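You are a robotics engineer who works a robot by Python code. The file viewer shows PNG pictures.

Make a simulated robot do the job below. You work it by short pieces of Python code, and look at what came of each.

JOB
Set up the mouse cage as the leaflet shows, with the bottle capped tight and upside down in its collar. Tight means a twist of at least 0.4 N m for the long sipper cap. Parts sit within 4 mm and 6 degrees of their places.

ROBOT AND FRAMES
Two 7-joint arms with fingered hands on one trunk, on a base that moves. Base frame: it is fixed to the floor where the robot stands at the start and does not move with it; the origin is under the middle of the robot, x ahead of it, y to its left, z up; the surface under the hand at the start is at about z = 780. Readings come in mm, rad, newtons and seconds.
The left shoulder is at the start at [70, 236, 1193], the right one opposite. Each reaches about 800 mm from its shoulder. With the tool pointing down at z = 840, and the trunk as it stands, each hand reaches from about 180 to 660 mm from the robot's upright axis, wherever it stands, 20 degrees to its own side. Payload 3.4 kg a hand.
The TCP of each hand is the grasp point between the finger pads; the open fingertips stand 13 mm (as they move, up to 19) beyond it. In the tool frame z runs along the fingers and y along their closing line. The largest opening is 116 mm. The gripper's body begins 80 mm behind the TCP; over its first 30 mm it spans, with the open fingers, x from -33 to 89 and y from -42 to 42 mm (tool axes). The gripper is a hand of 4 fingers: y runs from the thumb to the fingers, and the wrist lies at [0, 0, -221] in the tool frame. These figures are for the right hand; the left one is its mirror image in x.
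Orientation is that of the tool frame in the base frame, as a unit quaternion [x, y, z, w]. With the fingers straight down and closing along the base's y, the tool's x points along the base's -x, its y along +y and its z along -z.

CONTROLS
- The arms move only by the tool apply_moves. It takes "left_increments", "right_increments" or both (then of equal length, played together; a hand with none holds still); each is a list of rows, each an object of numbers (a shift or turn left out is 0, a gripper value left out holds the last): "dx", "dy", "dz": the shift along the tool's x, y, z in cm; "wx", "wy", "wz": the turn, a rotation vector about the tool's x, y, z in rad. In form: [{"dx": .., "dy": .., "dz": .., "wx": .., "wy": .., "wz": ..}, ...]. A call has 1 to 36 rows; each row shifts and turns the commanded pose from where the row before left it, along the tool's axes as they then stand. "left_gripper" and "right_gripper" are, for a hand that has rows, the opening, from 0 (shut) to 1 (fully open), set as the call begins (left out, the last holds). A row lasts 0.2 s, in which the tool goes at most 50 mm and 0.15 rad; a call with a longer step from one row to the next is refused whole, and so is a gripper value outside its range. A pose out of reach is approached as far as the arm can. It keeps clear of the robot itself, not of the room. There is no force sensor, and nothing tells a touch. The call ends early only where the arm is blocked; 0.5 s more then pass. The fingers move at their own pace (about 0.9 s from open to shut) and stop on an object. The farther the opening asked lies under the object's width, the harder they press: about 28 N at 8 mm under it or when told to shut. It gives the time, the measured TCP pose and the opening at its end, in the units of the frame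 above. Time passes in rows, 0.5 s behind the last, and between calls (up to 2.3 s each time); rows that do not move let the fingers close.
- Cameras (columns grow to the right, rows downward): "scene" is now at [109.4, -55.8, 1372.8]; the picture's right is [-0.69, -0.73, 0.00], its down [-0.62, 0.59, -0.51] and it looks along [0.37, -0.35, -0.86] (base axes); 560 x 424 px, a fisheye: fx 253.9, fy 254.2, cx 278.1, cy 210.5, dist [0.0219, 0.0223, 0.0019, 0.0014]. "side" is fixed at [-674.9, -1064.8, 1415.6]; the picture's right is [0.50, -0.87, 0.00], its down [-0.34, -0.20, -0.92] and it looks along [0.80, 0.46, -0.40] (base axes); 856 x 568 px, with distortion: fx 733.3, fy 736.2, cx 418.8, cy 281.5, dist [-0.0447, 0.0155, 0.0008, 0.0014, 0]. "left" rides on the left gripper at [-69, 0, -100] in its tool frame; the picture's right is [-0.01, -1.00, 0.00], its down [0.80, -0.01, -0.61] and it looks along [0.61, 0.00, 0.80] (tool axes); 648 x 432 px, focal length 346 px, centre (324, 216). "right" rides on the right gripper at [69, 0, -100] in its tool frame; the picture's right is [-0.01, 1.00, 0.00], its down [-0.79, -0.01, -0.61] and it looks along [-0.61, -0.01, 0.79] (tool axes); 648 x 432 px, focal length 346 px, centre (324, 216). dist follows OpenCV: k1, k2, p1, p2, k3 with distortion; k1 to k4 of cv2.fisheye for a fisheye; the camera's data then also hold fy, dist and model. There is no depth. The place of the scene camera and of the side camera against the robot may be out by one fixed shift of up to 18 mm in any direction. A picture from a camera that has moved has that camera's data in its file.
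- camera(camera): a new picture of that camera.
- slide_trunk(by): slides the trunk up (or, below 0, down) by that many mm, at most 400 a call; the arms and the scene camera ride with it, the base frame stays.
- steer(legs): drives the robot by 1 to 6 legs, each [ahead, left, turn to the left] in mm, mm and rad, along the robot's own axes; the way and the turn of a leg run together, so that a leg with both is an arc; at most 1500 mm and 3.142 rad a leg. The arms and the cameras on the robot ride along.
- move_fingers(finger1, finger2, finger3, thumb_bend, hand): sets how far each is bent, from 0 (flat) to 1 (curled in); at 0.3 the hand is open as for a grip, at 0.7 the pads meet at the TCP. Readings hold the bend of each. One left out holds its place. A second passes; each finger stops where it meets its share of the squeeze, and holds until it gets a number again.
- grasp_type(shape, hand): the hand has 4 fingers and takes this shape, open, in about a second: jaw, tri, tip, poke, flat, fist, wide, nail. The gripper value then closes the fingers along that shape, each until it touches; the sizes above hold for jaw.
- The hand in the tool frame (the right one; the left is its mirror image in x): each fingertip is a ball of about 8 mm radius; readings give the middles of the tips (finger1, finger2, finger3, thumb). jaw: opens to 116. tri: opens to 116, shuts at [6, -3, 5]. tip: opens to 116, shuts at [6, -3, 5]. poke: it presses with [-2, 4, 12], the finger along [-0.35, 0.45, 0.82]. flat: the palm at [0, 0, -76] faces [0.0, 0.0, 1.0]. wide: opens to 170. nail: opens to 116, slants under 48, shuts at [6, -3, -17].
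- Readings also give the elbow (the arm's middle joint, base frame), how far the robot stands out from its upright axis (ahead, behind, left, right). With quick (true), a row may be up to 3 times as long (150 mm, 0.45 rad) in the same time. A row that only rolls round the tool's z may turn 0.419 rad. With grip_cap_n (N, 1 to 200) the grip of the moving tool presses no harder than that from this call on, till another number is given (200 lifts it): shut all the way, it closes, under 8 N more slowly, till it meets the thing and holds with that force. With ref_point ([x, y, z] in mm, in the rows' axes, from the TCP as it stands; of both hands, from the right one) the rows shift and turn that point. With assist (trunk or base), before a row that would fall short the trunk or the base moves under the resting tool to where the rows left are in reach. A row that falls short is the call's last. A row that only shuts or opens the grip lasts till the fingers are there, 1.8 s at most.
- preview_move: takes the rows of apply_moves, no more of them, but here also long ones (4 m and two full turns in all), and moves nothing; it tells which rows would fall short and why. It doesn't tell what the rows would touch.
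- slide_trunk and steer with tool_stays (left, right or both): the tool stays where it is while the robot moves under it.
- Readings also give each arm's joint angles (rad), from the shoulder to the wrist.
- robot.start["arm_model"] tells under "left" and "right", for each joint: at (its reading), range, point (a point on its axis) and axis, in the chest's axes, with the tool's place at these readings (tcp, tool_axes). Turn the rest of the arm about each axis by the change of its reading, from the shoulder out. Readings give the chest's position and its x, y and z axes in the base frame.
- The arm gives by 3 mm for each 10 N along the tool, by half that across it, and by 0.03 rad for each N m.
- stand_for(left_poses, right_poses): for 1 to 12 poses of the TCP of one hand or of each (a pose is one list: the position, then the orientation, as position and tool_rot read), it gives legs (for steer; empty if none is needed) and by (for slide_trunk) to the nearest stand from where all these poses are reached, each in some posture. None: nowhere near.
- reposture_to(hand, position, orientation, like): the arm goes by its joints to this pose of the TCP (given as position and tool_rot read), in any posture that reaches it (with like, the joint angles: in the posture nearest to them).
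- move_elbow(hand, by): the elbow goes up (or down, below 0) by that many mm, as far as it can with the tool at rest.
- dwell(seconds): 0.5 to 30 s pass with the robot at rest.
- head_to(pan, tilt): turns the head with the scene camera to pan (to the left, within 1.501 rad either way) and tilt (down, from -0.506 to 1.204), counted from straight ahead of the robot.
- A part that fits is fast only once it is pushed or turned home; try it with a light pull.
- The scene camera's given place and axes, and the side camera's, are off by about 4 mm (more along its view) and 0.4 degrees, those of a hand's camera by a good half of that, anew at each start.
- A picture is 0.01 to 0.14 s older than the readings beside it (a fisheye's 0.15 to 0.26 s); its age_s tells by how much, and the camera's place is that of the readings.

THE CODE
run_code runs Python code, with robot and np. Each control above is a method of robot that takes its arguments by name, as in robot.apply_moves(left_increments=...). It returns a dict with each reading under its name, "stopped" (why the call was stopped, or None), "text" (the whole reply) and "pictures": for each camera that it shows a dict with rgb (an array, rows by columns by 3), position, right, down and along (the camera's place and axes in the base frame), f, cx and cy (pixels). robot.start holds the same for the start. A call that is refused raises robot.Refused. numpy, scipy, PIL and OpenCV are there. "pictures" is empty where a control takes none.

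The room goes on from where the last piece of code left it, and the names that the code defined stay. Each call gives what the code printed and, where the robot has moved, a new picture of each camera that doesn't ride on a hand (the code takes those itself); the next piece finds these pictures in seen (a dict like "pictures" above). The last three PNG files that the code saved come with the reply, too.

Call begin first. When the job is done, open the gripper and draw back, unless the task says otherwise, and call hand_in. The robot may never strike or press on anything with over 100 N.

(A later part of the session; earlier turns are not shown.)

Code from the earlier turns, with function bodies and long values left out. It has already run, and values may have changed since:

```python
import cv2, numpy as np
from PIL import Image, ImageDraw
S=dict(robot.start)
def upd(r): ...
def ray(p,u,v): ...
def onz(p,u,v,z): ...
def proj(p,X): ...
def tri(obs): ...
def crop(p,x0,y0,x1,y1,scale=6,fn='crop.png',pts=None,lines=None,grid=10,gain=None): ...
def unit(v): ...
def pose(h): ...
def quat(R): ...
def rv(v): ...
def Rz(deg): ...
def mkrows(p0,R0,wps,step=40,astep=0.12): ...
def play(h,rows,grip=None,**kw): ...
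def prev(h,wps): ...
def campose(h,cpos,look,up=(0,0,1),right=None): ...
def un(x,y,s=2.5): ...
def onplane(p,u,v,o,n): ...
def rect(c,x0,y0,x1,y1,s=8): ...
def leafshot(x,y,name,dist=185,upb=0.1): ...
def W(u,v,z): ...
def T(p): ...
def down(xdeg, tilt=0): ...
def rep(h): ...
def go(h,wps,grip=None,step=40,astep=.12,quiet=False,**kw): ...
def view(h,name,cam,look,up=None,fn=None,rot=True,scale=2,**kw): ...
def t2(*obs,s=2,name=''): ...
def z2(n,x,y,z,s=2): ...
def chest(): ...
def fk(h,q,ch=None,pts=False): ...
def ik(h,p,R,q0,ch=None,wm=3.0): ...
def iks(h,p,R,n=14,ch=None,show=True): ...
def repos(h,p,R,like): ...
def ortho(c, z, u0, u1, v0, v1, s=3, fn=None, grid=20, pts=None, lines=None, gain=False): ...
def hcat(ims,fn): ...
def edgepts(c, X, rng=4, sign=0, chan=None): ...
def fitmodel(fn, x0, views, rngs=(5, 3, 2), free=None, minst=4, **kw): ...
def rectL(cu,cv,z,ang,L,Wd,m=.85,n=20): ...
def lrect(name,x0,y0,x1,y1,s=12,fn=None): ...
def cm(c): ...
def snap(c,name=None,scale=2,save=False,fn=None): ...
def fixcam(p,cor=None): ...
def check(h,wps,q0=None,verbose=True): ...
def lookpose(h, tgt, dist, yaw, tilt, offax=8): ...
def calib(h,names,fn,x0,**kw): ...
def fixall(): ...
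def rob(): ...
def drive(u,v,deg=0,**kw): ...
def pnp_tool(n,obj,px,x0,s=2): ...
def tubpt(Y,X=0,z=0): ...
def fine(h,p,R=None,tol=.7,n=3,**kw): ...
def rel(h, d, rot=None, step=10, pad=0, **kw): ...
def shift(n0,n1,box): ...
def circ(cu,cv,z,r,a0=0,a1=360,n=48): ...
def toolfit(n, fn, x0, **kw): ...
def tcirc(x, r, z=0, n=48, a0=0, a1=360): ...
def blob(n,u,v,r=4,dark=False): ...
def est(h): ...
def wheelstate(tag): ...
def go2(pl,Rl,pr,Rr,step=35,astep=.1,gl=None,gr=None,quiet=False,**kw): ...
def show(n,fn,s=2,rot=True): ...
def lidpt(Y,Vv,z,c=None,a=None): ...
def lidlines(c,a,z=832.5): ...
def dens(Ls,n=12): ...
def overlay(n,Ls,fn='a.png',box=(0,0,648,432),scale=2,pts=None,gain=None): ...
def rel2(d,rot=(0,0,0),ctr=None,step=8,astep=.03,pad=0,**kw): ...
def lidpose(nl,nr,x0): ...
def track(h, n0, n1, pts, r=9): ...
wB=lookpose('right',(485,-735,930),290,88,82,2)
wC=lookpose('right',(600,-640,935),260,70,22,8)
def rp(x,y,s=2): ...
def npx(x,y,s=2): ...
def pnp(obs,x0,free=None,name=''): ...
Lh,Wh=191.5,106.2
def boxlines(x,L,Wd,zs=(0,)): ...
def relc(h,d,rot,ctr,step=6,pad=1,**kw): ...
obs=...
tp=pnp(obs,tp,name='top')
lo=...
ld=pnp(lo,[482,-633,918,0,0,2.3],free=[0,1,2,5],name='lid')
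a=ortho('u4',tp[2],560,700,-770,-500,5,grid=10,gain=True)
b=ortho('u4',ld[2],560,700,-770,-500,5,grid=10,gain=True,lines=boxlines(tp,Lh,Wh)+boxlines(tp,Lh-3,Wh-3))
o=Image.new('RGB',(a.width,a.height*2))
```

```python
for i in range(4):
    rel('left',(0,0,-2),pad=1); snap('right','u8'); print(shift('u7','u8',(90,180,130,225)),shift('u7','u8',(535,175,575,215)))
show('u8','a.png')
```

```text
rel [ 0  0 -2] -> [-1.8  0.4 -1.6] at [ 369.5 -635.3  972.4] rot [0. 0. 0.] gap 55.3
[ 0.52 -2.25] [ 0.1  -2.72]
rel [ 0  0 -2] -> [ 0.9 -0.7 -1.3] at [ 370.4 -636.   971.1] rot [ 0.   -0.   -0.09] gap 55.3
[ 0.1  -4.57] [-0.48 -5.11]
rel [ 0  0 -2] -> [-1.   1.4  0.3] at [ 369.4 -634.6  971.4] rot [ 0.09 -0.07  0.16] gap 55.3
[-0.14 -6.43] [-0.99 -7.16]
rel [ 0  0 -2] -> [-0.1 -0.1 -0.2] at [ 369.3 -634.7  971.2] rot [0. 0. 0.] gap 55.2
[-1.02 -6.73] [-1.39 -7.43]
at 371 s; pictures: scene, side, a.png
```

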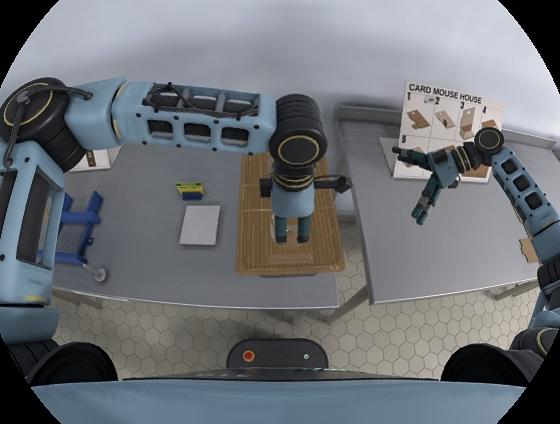

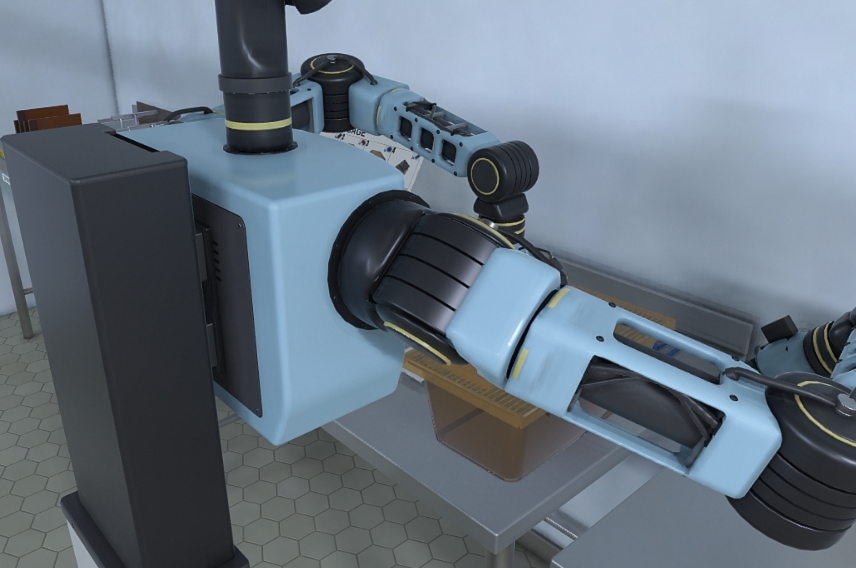

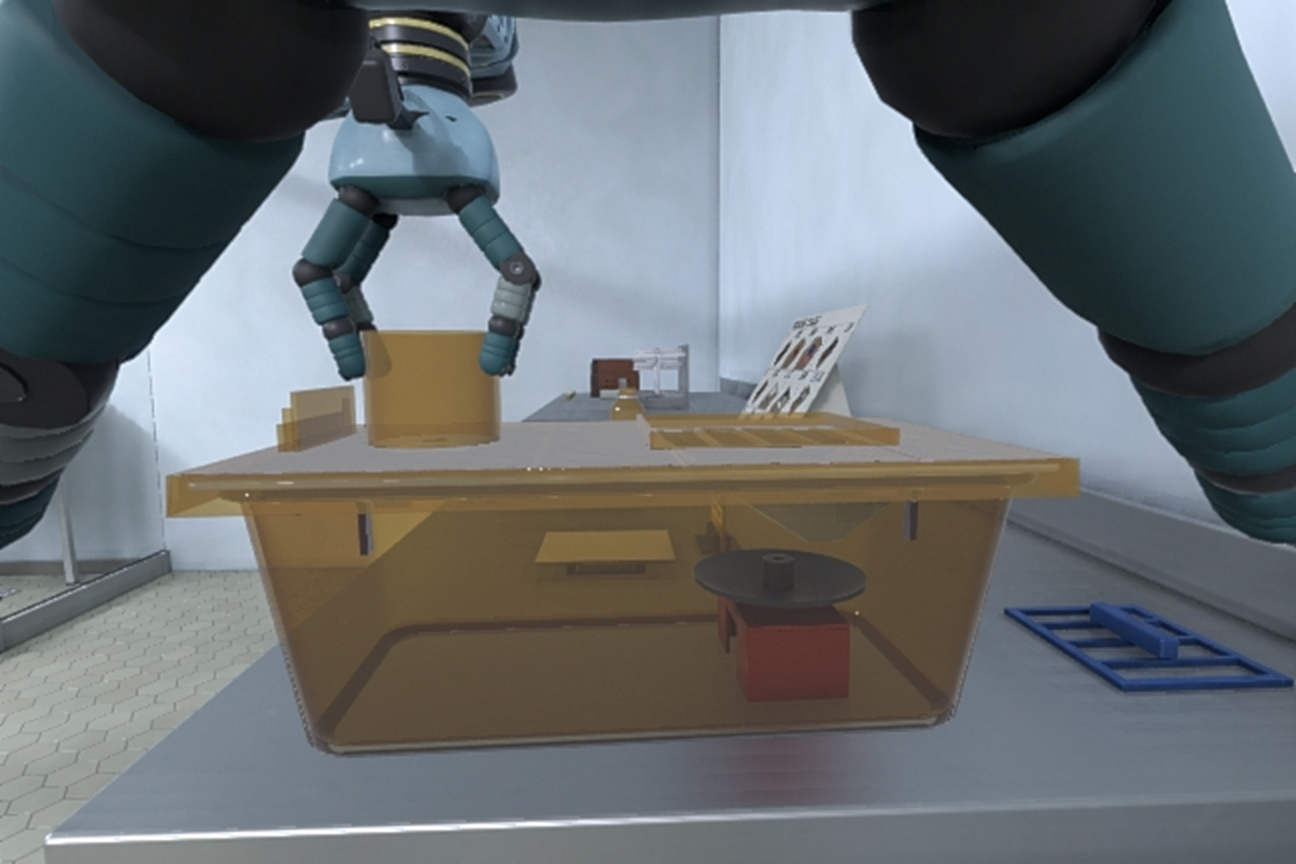

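```python
rel('left',(0,0,2))
upd(robot.apply_moves(left_increments=[dict(dx=0)],left_gripper=0.64))
rel('left',(0,0,50),step=12)
snap('right','u9'); print(shift('u8','u9',(90,180,130,225)),shift('u8','u9',(535,175,575,215)))
go('right',[(W(480,-900,1030),None),(W(450,-900,1060),down(180))])
go('left',(W(400,-640,1080),down(2.3)),grip=1)
wc=tubpt(70); print(wc)
w=lookpose('left',(wc[0],wc[1],925),200,2.3,25,10); print(T(w[0])); go('left',w); snap('left','v1'); show('v1','a.png',rot=False)
w=lookpose('left',(wc[0],wc[1],925),200,-60,20,10); print(T(w[0])); print(check('left',[w]));go('left',w); snap('left','v2'); show('v2','b.png',rot=False)
```

```text
rel [0 0 2] -> [0.1 0.  0.1] at [ 369.4 -634.7  971.3] rot [ 0.09 -0.07  0.  ] gap 55.2
rel [ 0  0 50] -> [-1.1  0.7 50.4] at [ 369.5 -634.9 1020.3] rot [-0.04 -0.25 -0.  ] gap 75.4
[ 0.34 -0.  ] [ 0.15 -0.12]
err [-2.   2.6  0.2] [ 0.2  -0.55 -0.08] right T [ 448.  -897.4 1060.2] x [-1.     0.001 -0.01 ] z [ 0.01   0.004 -1.   ] gap 169.9 q [ 1.34  1.04 -1.03  1.84  1.54 -1.93 -0.8 ] elb [  221. -1076.  1175.]
err [ 0.8 -1.6 -0.1] [ 0.17 -0.32  0.05] left T [ 400.8 -641.6 1079.9] x [0.999 0.041 0.006] z [ 0.006  0.003 -1.   ] gap 115.3 q [ 1.84  0.22 -1.54  1.62  1.83 -1.65 -0.12] elb [ 318. -350. 1272.]
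[ 551.844 -630.391    0.   ]
[ 533.698 -631.969 1002.02 ]
err [-1.2  1.7 -1.1] [-0.27  0.37  0.07] left T [ 532.5 -630.3 1000.9] x [ 0.998  0.033 -0.046] z [-0.046 -0.004 -0.999] gap 115.3 q [ 1.66  0.01 -1.65  0.94  1.72 -1.58 -0.62] elb [ 330. -401. 1225.]
[ 545.402 -620.932 1003.313]
  chk [ 545. -621. 1003.] [ 1.64 -0.16 -1.64  0.63  1.63 -1.7  -1.84] m 0.24 e 0.1
(np.float64(0.23828191550568836), np.float64(0.1203614020794413))
err [ 0.6 -2.  -0.3] [ 0.13 -0.12  0.19] left T [ 546. -623. 1003.] x [ 0.492 -0.861 -0.127] z [-0.059  0.113 -0.992] gap 115.3 q [ 1.64 -0.14 -1.62  0.68  1.62 -1.7  -1.81] elb [ 322. -445. 1217.]
at 386 s; pictures: scene, side, a.png, b.png
```

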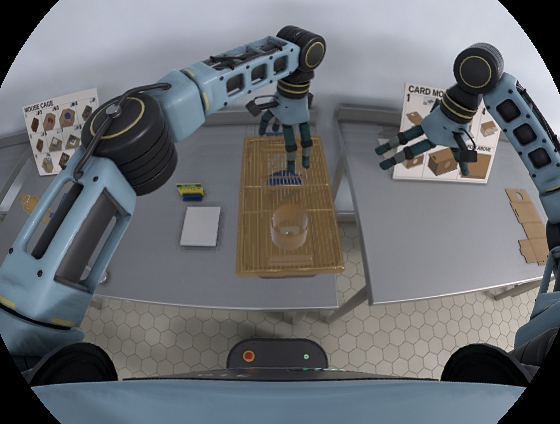

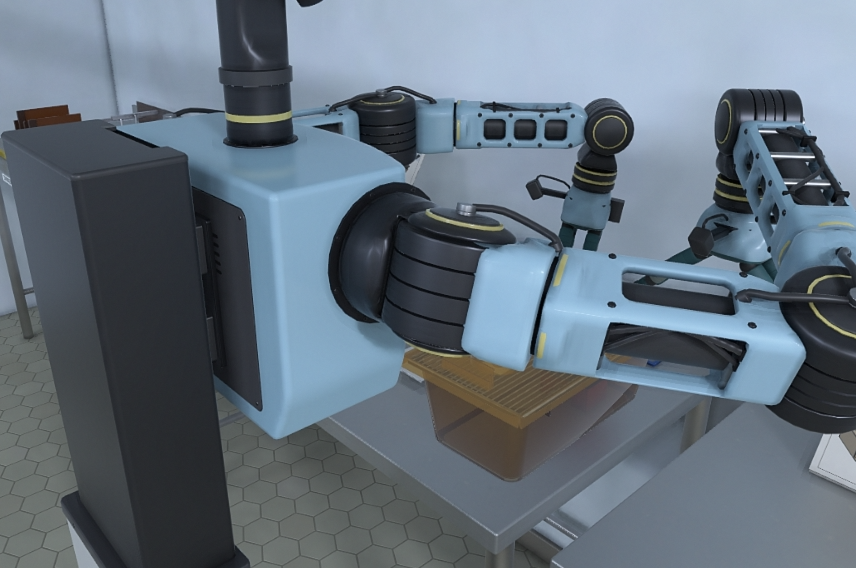

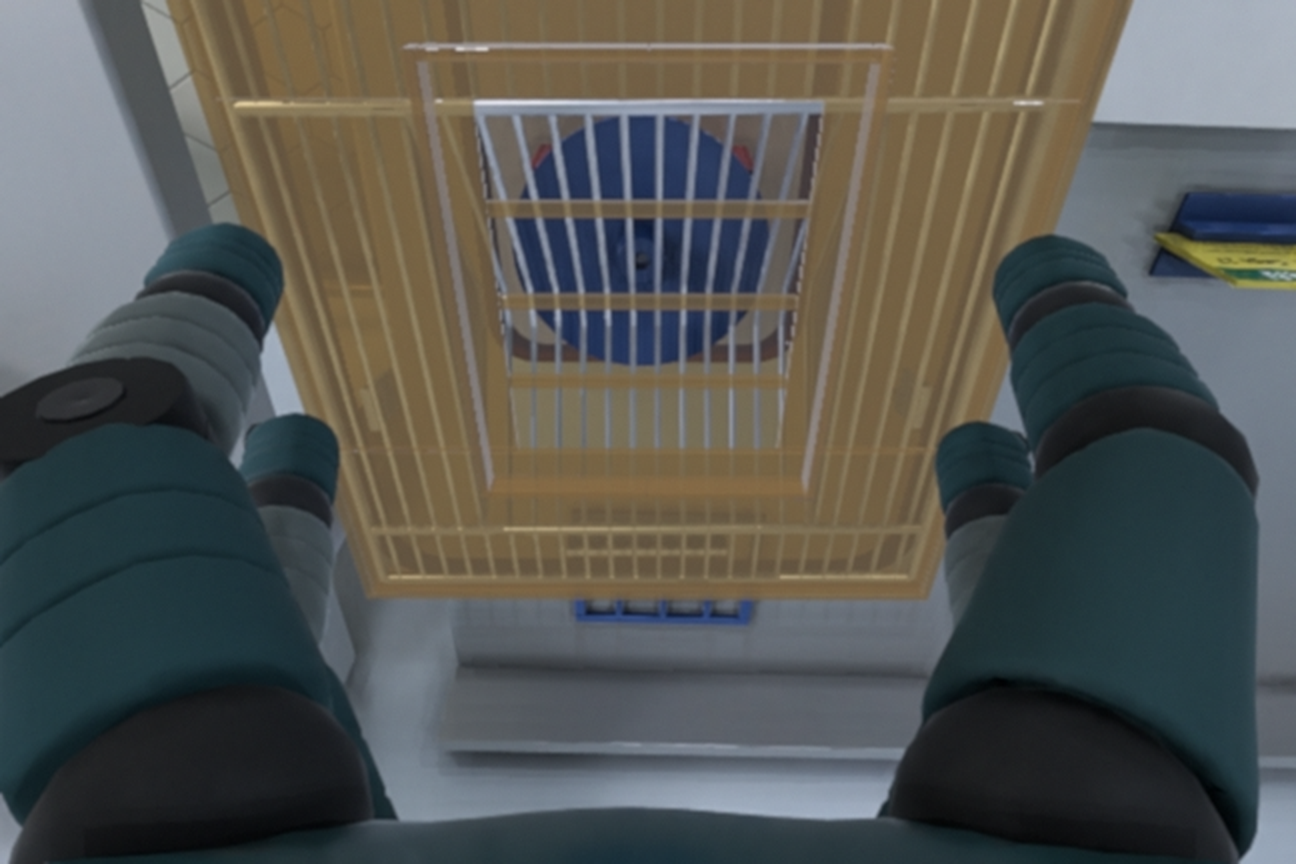

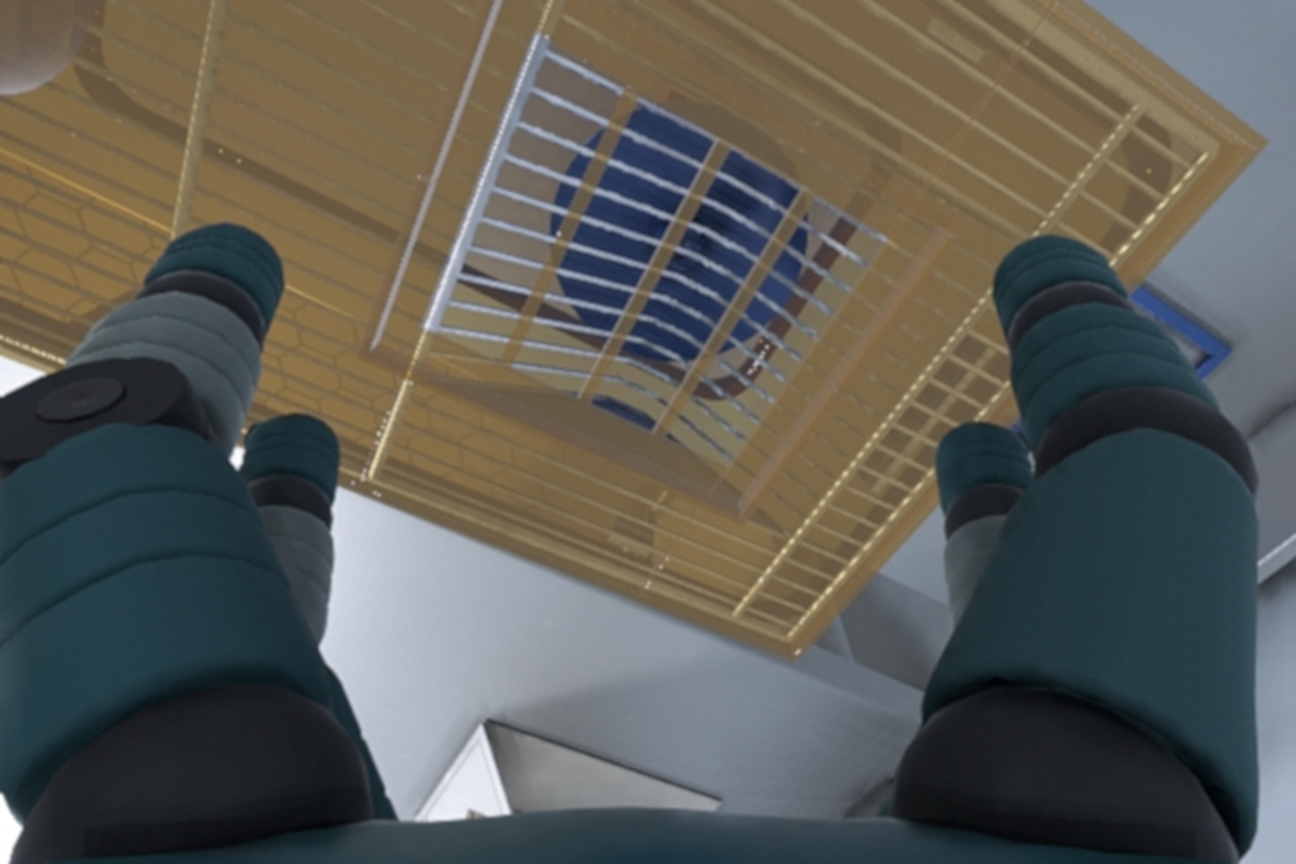

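```python
t2(('v1',367,598),('v2',797,660),name='top FR'); t2(('v1',928,600),('v2',1268,143),name='top FL')
t2(('v1',403,47),('v2',357,352),name='rim NR');t2(('v1',808,498),('v2',955,233),name='rim FL')
a=ortho('v1',930,475,630,-700,-560,7,grid=10,gain=True); b=ortho('v1',922.5,475,630,-700,-560,7,grid=10,gain=True); hcat([a,b],'a.png')
a=ortho('t3',803,675,810,-435,-280,7,grid=10,gain=True,fn='b.png')
```

```text
top FR [ 678.8 -731.1  920.5] [ 0.3 -0.5] [0.1 0.6]
top FL [ 665.1 -519.2  926.6] [-0.1  0.2] [ 0.  -0.4]
rim NR [ 489.7 -684.6  929.7] [ 0.8 -1. ] [0.3 0.9]
rim FL [ 609.2 -575.4  935.6] [ 0.7 -0.6] [0.3 1.1]
at 386 s; pictures: a.png, b.png
```

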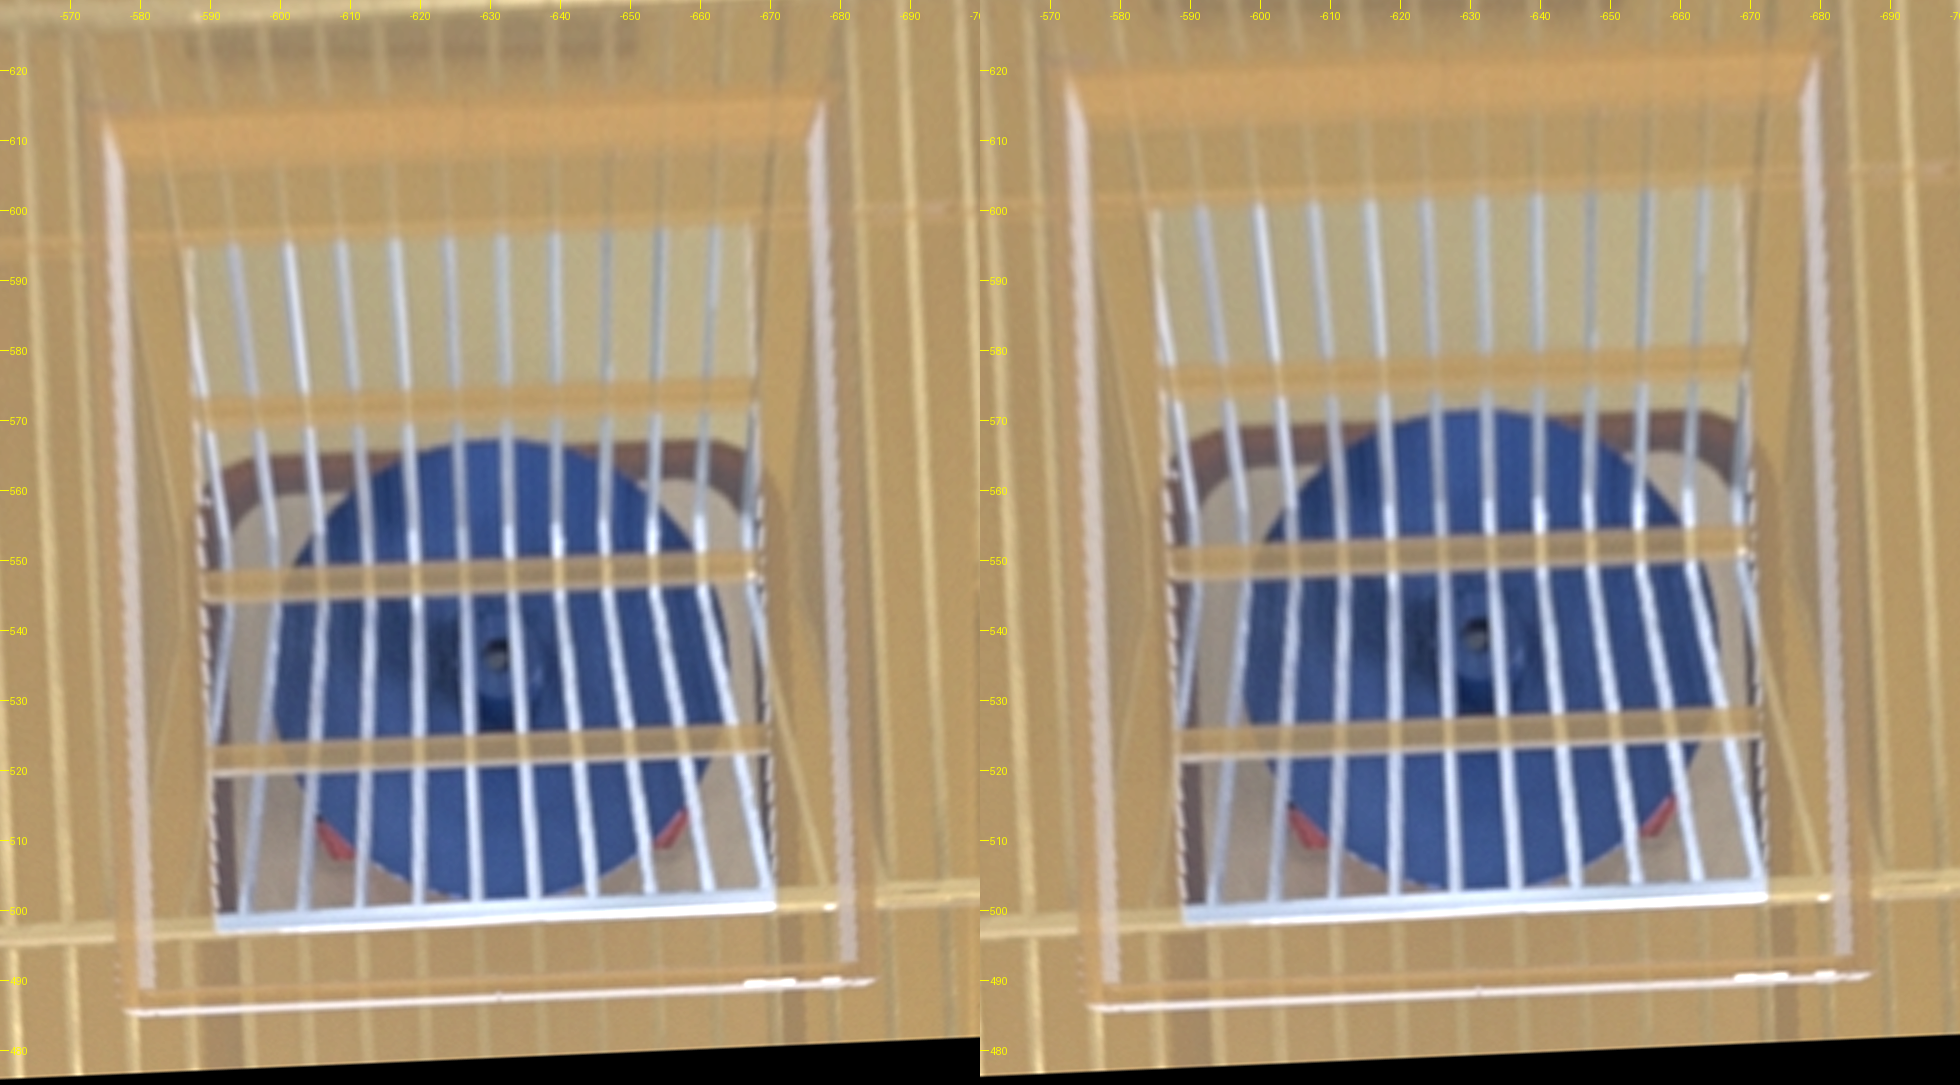

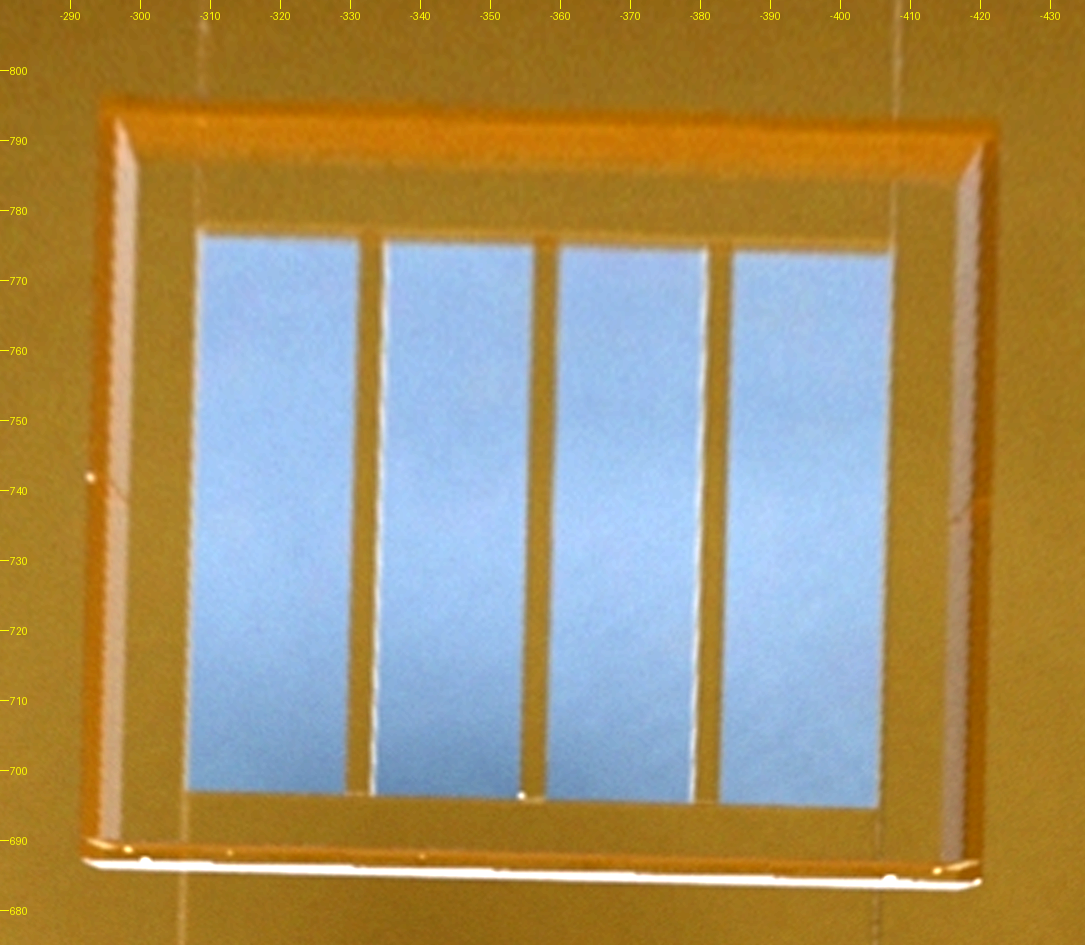

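```python
go('left',[(W(500,-560,1060),down(0)),(W(426,-400.7,1000),down(0.6))])
go('left',(W(426,-400.7,850),down(0.6)),step=25); snap('left','f1')
f1=fitmodel(lambda x:rectL(*x,m=.6),[458.9,-400.4,794,0.6,120.3,100.3],['f1'],rngs=(5,3,2),chan=(.6,.6,.6),sign=-1,free=[0,1,3])
FC=(f1[:2]+[458.9,-400.4])/2; FA=0.6
tg=W(FC[0]-33,FC[1]-33*np.sin(np.radians(FA)),798.5)
go('left',(tg+[0,0,6],down(FA)),step=15); fine('left',tg,down(FA),n=2)
snap('left','f2',fn='a.png')
```

```text
err [-0.1  1.8 -0.3] [ 0.13 -0.09 -0.57] left T [ 425.9 -398.9  999.7] x [1.    0.001 0.002] z [ 0.002  0.002 -1.   ] gap 115.3 q [ 1.65  1.   -1.56  1.97  1.63 -1.62 -0.6 ] elb [ 229. -164. 1206.]
err [-0.8  0.5  0.4] [0.21 0.15 0.02] left T [ 425.2 -400.2  850.4] x [ 1.     0.011 -0.003] z [-0.003  0.004 -1.   ] gap 115.3 q [ 1.37  0.94 -1.72  1.89  1.36 -1.32 -0.58] elb [ 238. -177. 1155.]
fit [ 458.34 -401.22  794.      0.46  120.3   100.3 ] mad 0.1 {'f1': [-0.7, 0.0, -0.1, 0.0]}
err [ 0.9 -0.8 -1.3] [-0.4   0.28  0.49] left T [ 426.5 -401.9  803.2] x [ 1.     0.019 -0.005] z [-0.005 -0.007 -1.   ] gap 115.3 q [ 1.32  0.9  -1.78  1.81  1.31 -1.21 -0.58] elb [ 243. -183. 1137.]
fine err [ 0.4 -1.6  0.9] [-0.41 -0.3  -0.21]
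at 395 s; pictures: scene, side, a.png
```

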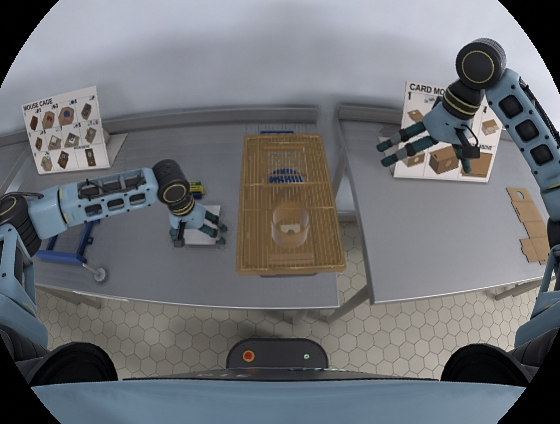

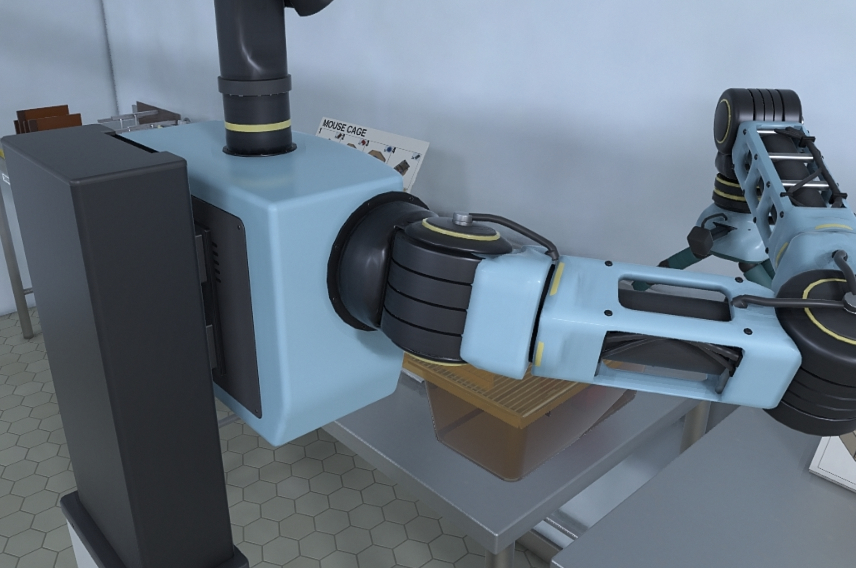

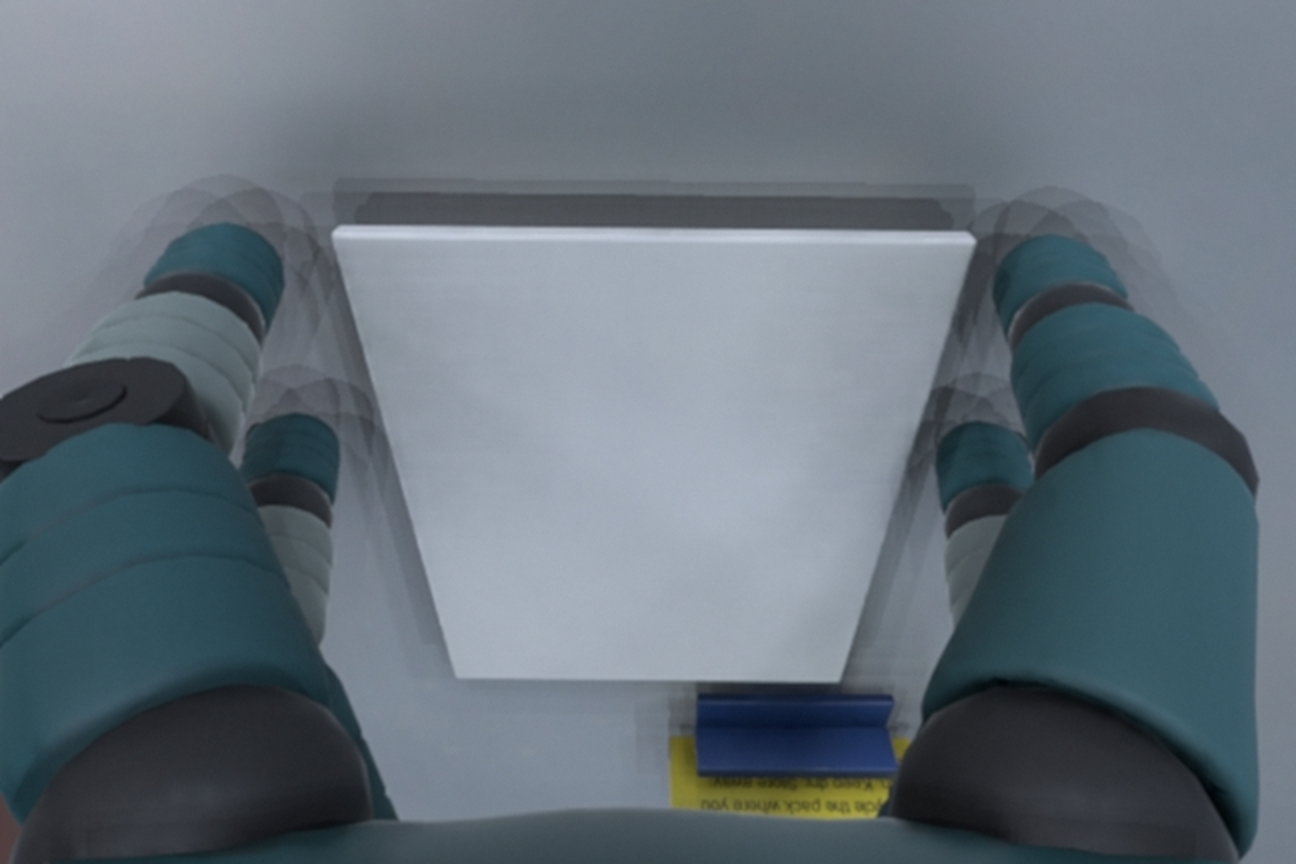

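```python
rel('left',(0.5,2,-1.5),pad=1)
upd(robot.apply_moves(left_increments=[dict(dx=0)],left_gripper=0.72,grip_cap_n=6)); upd(robot.dwell(seconds=.5)); rep('left'); print(S['left_fingertips'])
snap('left','f3')
rel('left',(0,0,30),step=8); snap('left','f4',fn='a.png')
def trect(x,L,Wd,m=.85):
    R=rv(np.radians(x[3:6])); return [(l*[1,-1,1])@R.T+x[:3] for l in rectL(0,0,0,0,L,Wd,m)]
for n in('f2','f3','f4'):
    fx=toolfit(n,lambda x:trect(x,120.3,100.3,.6),[32.5,0,4,0,0,0],rngs=(10,4,2),chan=(.6,.6,.6),sign=-1)
```

```text
rel [ 0.5  2.  -1.5] -> [-1.   2.3 -1.7] at [ 425.  -400.4  797.7] rot [-0.    0.    0.11] gap 115.3
left T [ 425.  -400.4  797.8] x [1.    0.007 0.005] z [ 0.005 -0.007 -1.   ] gap 101.8 q [ 1.31  0.9  -1.79  1.81  1.29 -1.19 -0.59] elb [ 244. -182. 1139.]
[[-18.3, 56.2, 5.6], [19.2, 56.0, 6.2], [18.8, -56.0, 5.1], [-18.1, -55.4, 6.0]]
rel [ 0  0 30] -> [ 1.1  0.4 30.3] at [ 426.2 -400.   828.1] rot [-0.    0.    0.11] gap 101.8
fit [33.87 -1.7   5.2   0.65  0.38 -0.11] mad 0.12 {'f2': [-0.1, 0.2, -0.0, 0.1]}
fit [32.58  0.76  3.21  0.8   0.3  -0.07] mad 0.1 {'f3': [-0.0, 0.2, -0.0, 0.1]}
fit [32.79  1.    3.66  1.1   0.34 -0.24] mad 0.11 {'f4': [-0.0, 0.1, -0.0, 0.1]}
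at 398 s; pictures: scene, side, a.png
```

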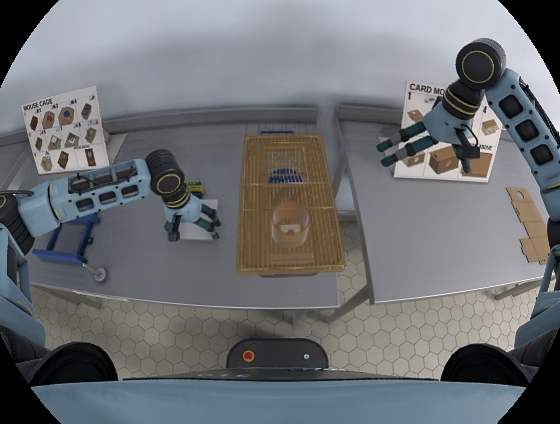

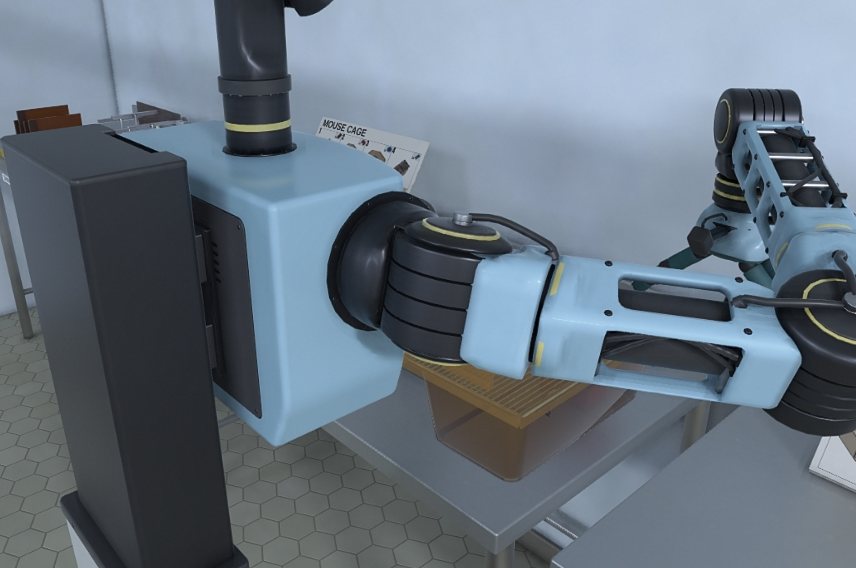

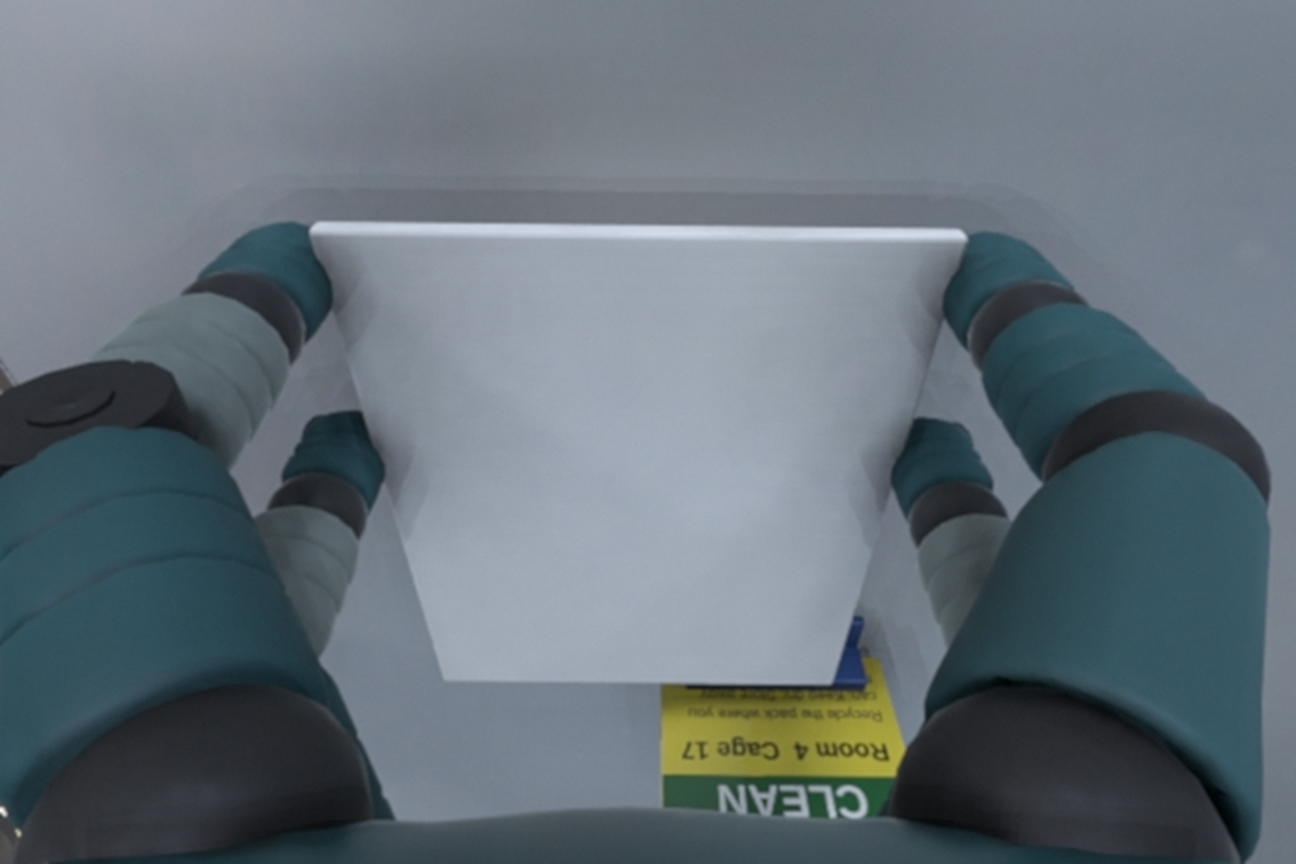

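```python
import inspect
rep('left'); rep('right'); print(rob())
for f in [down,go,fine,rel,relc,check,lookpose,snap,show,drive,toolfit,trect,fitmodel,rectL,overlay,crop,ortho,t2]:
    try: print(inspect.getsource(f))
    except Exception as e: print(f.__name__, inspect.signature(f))
```

```text
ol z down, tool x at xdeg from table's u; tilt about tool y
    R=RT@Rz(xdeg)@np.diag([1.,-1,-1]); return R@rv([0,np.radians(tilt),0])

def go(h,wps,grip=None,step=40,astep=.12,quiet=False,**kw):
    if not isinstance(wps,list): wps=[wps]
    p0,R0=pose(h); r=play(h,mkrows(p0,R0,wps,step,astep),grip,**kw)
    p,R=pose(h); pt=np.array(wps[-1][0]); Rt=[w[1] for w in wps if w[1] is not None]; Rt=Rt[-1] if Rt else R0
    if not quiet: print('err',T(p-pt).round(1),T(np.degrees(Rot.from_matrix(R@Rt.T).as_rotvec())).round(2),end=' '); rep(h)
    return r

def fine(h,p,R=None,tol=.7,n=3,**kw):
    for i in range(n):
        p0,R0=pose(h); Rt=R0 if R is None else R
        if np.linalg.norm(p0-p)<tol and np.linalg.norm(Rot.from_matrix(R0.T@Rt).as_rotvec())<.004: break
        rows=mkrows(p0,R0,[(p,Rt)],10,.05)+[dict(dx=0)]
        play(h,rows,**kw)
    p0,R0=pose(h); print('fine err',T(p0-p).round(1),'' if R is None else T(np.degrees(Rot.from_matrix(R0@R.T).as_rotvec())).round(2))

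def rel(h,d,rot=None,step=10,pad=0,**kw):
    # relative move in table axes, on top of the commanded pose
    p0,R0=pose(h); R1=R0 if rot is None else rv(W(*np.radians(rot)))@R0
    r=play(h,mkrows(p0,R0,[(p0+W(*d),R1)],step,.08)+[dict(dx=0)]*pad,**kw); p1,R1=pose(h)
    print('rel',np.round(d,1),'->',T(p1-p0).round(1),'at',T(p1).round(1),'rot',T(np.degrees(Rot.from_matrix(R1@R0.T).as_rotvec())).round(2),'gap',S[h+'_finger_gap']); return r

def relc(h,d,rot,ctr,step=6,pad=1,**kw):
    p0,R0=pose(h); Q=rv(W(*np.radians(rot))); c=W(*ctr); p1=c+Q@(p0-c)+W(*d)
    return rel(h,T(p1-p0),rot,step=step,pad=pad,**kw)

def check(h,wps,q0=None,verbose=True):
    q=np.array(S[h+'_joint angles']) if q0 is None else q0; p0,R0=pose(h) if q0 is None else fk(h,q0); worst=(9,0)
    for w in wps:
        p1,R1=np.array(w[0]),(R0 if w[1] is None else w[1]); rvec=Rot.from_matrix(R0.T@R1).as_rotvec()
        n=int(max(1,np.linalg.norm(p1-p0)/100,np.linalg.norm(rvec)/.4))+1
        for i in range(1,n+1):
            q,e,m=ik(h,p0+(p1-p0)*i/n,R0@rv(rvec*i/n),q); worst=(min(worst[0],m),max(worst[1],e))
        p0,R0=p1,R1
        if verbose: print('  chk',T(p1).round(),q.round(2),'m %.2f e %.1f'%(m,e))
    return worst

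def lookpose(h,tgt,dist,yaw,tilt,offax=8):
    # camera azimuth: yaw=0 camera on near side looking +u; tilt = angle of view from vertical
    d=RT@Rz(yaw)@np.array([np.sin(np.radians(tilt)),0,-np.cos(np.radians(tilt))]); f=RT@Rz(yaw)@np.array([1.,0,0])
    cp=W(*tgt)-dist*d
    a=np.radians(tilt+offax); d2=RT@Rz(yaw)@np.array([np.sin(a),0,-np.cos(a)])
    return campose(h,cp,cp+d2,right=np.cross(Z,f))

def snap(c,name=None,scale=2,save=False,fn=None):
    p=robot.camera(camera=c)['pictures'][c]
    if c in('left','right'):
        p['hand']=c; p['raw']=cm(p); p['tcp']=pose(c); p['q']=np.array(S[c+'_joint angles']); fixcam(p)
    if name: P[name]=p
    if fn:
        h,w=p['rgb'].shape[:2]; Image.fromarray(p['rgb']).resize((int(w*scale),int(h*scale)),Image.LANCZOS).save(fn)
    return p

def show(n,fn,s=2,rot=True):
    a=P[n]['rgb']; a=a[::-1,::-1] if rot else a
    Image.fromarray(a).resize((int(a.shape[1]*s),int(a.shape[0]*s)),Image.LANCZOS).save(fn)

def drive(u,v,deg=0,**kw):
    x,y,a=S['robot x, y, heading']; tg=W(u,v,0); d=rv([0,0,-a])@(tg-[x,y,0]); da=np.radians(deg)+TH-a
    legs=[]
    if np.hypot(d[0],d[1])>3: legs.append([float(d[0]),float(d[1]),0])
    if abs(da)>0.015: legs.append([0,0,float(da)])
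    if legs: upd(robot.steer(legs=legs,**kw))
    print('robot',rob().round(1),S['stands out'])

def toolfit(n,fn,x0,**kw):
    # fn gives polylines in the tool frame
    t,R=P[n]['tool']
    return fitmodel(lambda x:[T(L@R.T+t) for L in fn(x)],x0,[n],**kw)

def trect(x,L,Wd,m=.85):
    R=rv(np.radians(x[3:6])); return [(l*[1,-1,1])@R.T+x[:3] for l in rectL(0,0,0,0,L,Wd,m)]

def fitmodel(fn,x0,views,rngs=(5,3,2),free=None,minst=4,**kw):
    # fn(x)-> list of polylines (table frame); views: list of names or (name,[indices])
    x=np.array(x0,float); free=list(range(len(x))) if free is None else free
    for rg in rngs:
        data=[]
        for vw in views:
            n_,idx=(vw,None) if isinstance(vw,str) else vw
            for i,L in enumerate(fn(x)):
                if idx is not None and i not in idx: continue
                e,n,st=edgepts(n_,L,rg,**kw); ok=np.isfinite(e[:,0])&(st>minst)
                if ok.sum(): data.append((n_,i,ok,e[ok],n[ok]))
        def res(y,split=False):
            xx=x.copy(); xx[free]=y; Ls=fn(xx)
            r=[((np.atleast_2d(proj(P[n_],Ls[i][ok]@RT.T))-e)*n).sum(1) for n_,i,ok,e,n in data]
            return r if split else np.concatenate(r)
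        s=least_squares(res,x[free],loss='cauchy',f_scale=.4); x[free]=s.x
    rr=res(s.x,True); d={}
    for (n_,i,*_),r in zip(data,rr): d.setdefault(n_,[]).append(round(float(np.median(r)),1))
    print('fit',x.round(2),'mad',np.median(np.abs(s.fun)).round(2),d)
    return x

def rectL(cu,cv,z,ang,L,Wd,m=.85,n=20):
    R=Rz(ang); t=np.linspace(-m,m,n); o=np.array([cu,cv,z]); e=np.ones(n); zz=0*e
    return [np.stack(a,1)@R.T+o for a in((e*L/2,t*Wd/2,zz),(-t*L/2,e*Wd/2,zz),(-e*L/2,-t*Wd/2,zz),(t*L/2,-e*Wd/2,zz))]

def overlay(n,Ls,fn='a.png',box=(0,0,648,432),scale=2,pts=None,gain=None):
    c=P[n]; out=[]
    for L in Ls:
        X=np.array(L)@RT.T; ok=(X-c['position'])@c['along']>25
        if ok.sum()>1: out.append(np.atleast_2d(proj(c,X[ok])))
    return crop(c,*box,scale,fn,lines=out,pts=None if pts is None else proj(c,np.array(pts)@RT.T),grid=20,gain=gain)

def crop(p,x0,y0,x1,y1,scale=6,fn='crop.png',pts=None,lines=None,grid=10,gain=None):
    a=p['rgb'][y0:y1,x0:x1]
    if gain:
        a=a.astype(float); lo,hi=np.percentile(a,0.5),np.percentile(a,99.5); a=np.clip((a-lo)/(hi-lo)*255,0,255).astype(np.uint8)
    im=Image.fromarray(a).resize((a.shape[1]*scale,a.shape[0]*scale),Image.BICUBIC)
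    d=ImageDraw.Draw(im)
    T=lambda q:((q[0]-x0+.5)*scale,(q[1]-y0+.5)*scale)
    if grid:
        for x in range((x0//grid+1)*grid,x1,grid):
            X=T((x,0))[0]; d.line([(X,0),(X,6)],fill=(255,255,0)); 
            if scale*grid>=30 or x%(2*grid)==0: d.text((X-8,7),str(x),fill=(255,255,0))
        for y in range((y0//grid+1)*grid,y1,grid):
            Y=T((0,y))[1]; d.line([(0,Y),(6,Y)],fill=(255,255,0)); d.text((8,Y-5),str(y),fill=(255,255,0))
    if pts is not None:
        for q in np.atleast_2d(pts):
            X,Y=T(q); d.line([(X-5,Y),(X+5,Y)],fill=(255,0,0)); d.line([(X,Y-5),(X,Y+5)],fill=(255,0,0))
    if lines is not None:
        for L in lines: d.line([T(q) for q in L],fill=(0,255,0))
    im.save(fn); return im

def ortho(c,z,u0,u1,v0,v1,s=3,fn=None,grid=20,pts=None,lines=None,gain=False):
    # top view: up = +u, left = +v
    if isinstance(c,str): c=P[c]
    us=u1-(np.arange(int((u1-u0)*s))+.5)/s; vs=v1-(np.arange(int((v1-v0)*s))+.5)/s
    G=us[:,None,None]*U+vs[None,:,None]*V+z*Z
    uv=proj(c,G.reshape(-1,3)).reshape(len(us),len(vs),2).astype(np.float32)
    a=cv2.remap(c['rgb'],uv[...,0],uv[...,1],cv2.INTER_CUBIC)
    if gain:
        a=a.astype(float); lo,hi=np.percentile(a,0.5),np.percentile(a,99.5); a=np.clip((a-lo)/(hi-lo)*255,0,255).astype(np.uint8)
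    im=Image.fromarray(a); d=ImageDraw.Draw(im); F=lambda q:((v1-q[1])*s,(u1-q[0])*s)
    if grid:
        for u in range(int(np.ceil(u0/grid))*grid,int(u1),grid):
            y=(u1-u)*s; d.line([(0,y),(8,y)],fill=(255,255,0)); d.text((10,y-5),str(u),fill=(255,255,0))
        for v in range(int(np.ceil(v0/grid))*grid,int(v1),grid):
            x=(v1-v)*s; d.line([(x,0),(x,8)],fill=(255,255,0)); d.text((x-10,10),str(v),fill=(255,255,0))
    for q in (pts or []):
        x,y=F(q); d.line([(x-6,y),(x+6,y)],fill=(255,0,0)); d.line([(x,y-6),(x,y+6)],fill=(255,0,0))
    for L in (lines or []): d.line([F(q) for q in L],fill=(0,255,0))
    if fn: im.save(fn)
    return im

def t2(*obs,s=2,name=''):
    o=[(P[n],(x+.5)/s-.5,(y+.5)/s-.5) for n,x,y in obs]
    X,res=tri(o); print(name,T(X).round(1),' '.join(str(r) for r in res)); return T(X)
at 398 s; pictures: none, as the robot has not moved
```

```python
rep('left'); rep('right'); print(rob())
snap('left','f0'); show('f0','a.png'); snap('scene','s0',fn='b.png'); snap('side','sd0',fn='c.png',scale=1.5)
print(S.keys())
```

```text
left T [ 426.2 -400.   828.1] x [1.    0.009 0.005] z [ 0.005 -0.007 -1.   ] gap 101.8 q [ 1.35  0.93 -1.76  1.86  1.33 -1.26 -0.58] elb [ 236. -175. 1147.]
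right T [ 449.7 -897.3 1059.3] x [-1.    -0.001 -0.009] z [ 0.009  0.006 -1.   ] gap 169.9 q [ 1.35  1.04 -1.03  1.84  1.55 -1.93 -0.8 ] elb [  220. -1076.  1175.]
[ -13.44  -614.629    0.172]
dict_keys(['stopped', 'text', 'time', 'left_position', 'left_tool_rot', 'left_finger_gap', 'left_shape', 'left_bend', 'left_fingertips', 'left_joint angles', 'left_elbow', 'right_position', 'right_tool_rot', 'right_finger_gap', 'right_shape', 'right_bend', 'right_fingertips', 'right_joint angles', 'right_elbow', 'trunk travel left (down, up)', 'robot x, y, heading', 'stands out', 'chest position', 'chest axes', 'head pan, tilt', 'pictures', 'arm_model', "left joints allow a turn about the tool's z of", 'left hand out of reach, approached as far as the arm can', "right joints allow a turn about the tool's z of", 'right hand out of reach, approached as far as the arm can'])
at 398 s; pictures: a.png, b.png, c.png
```

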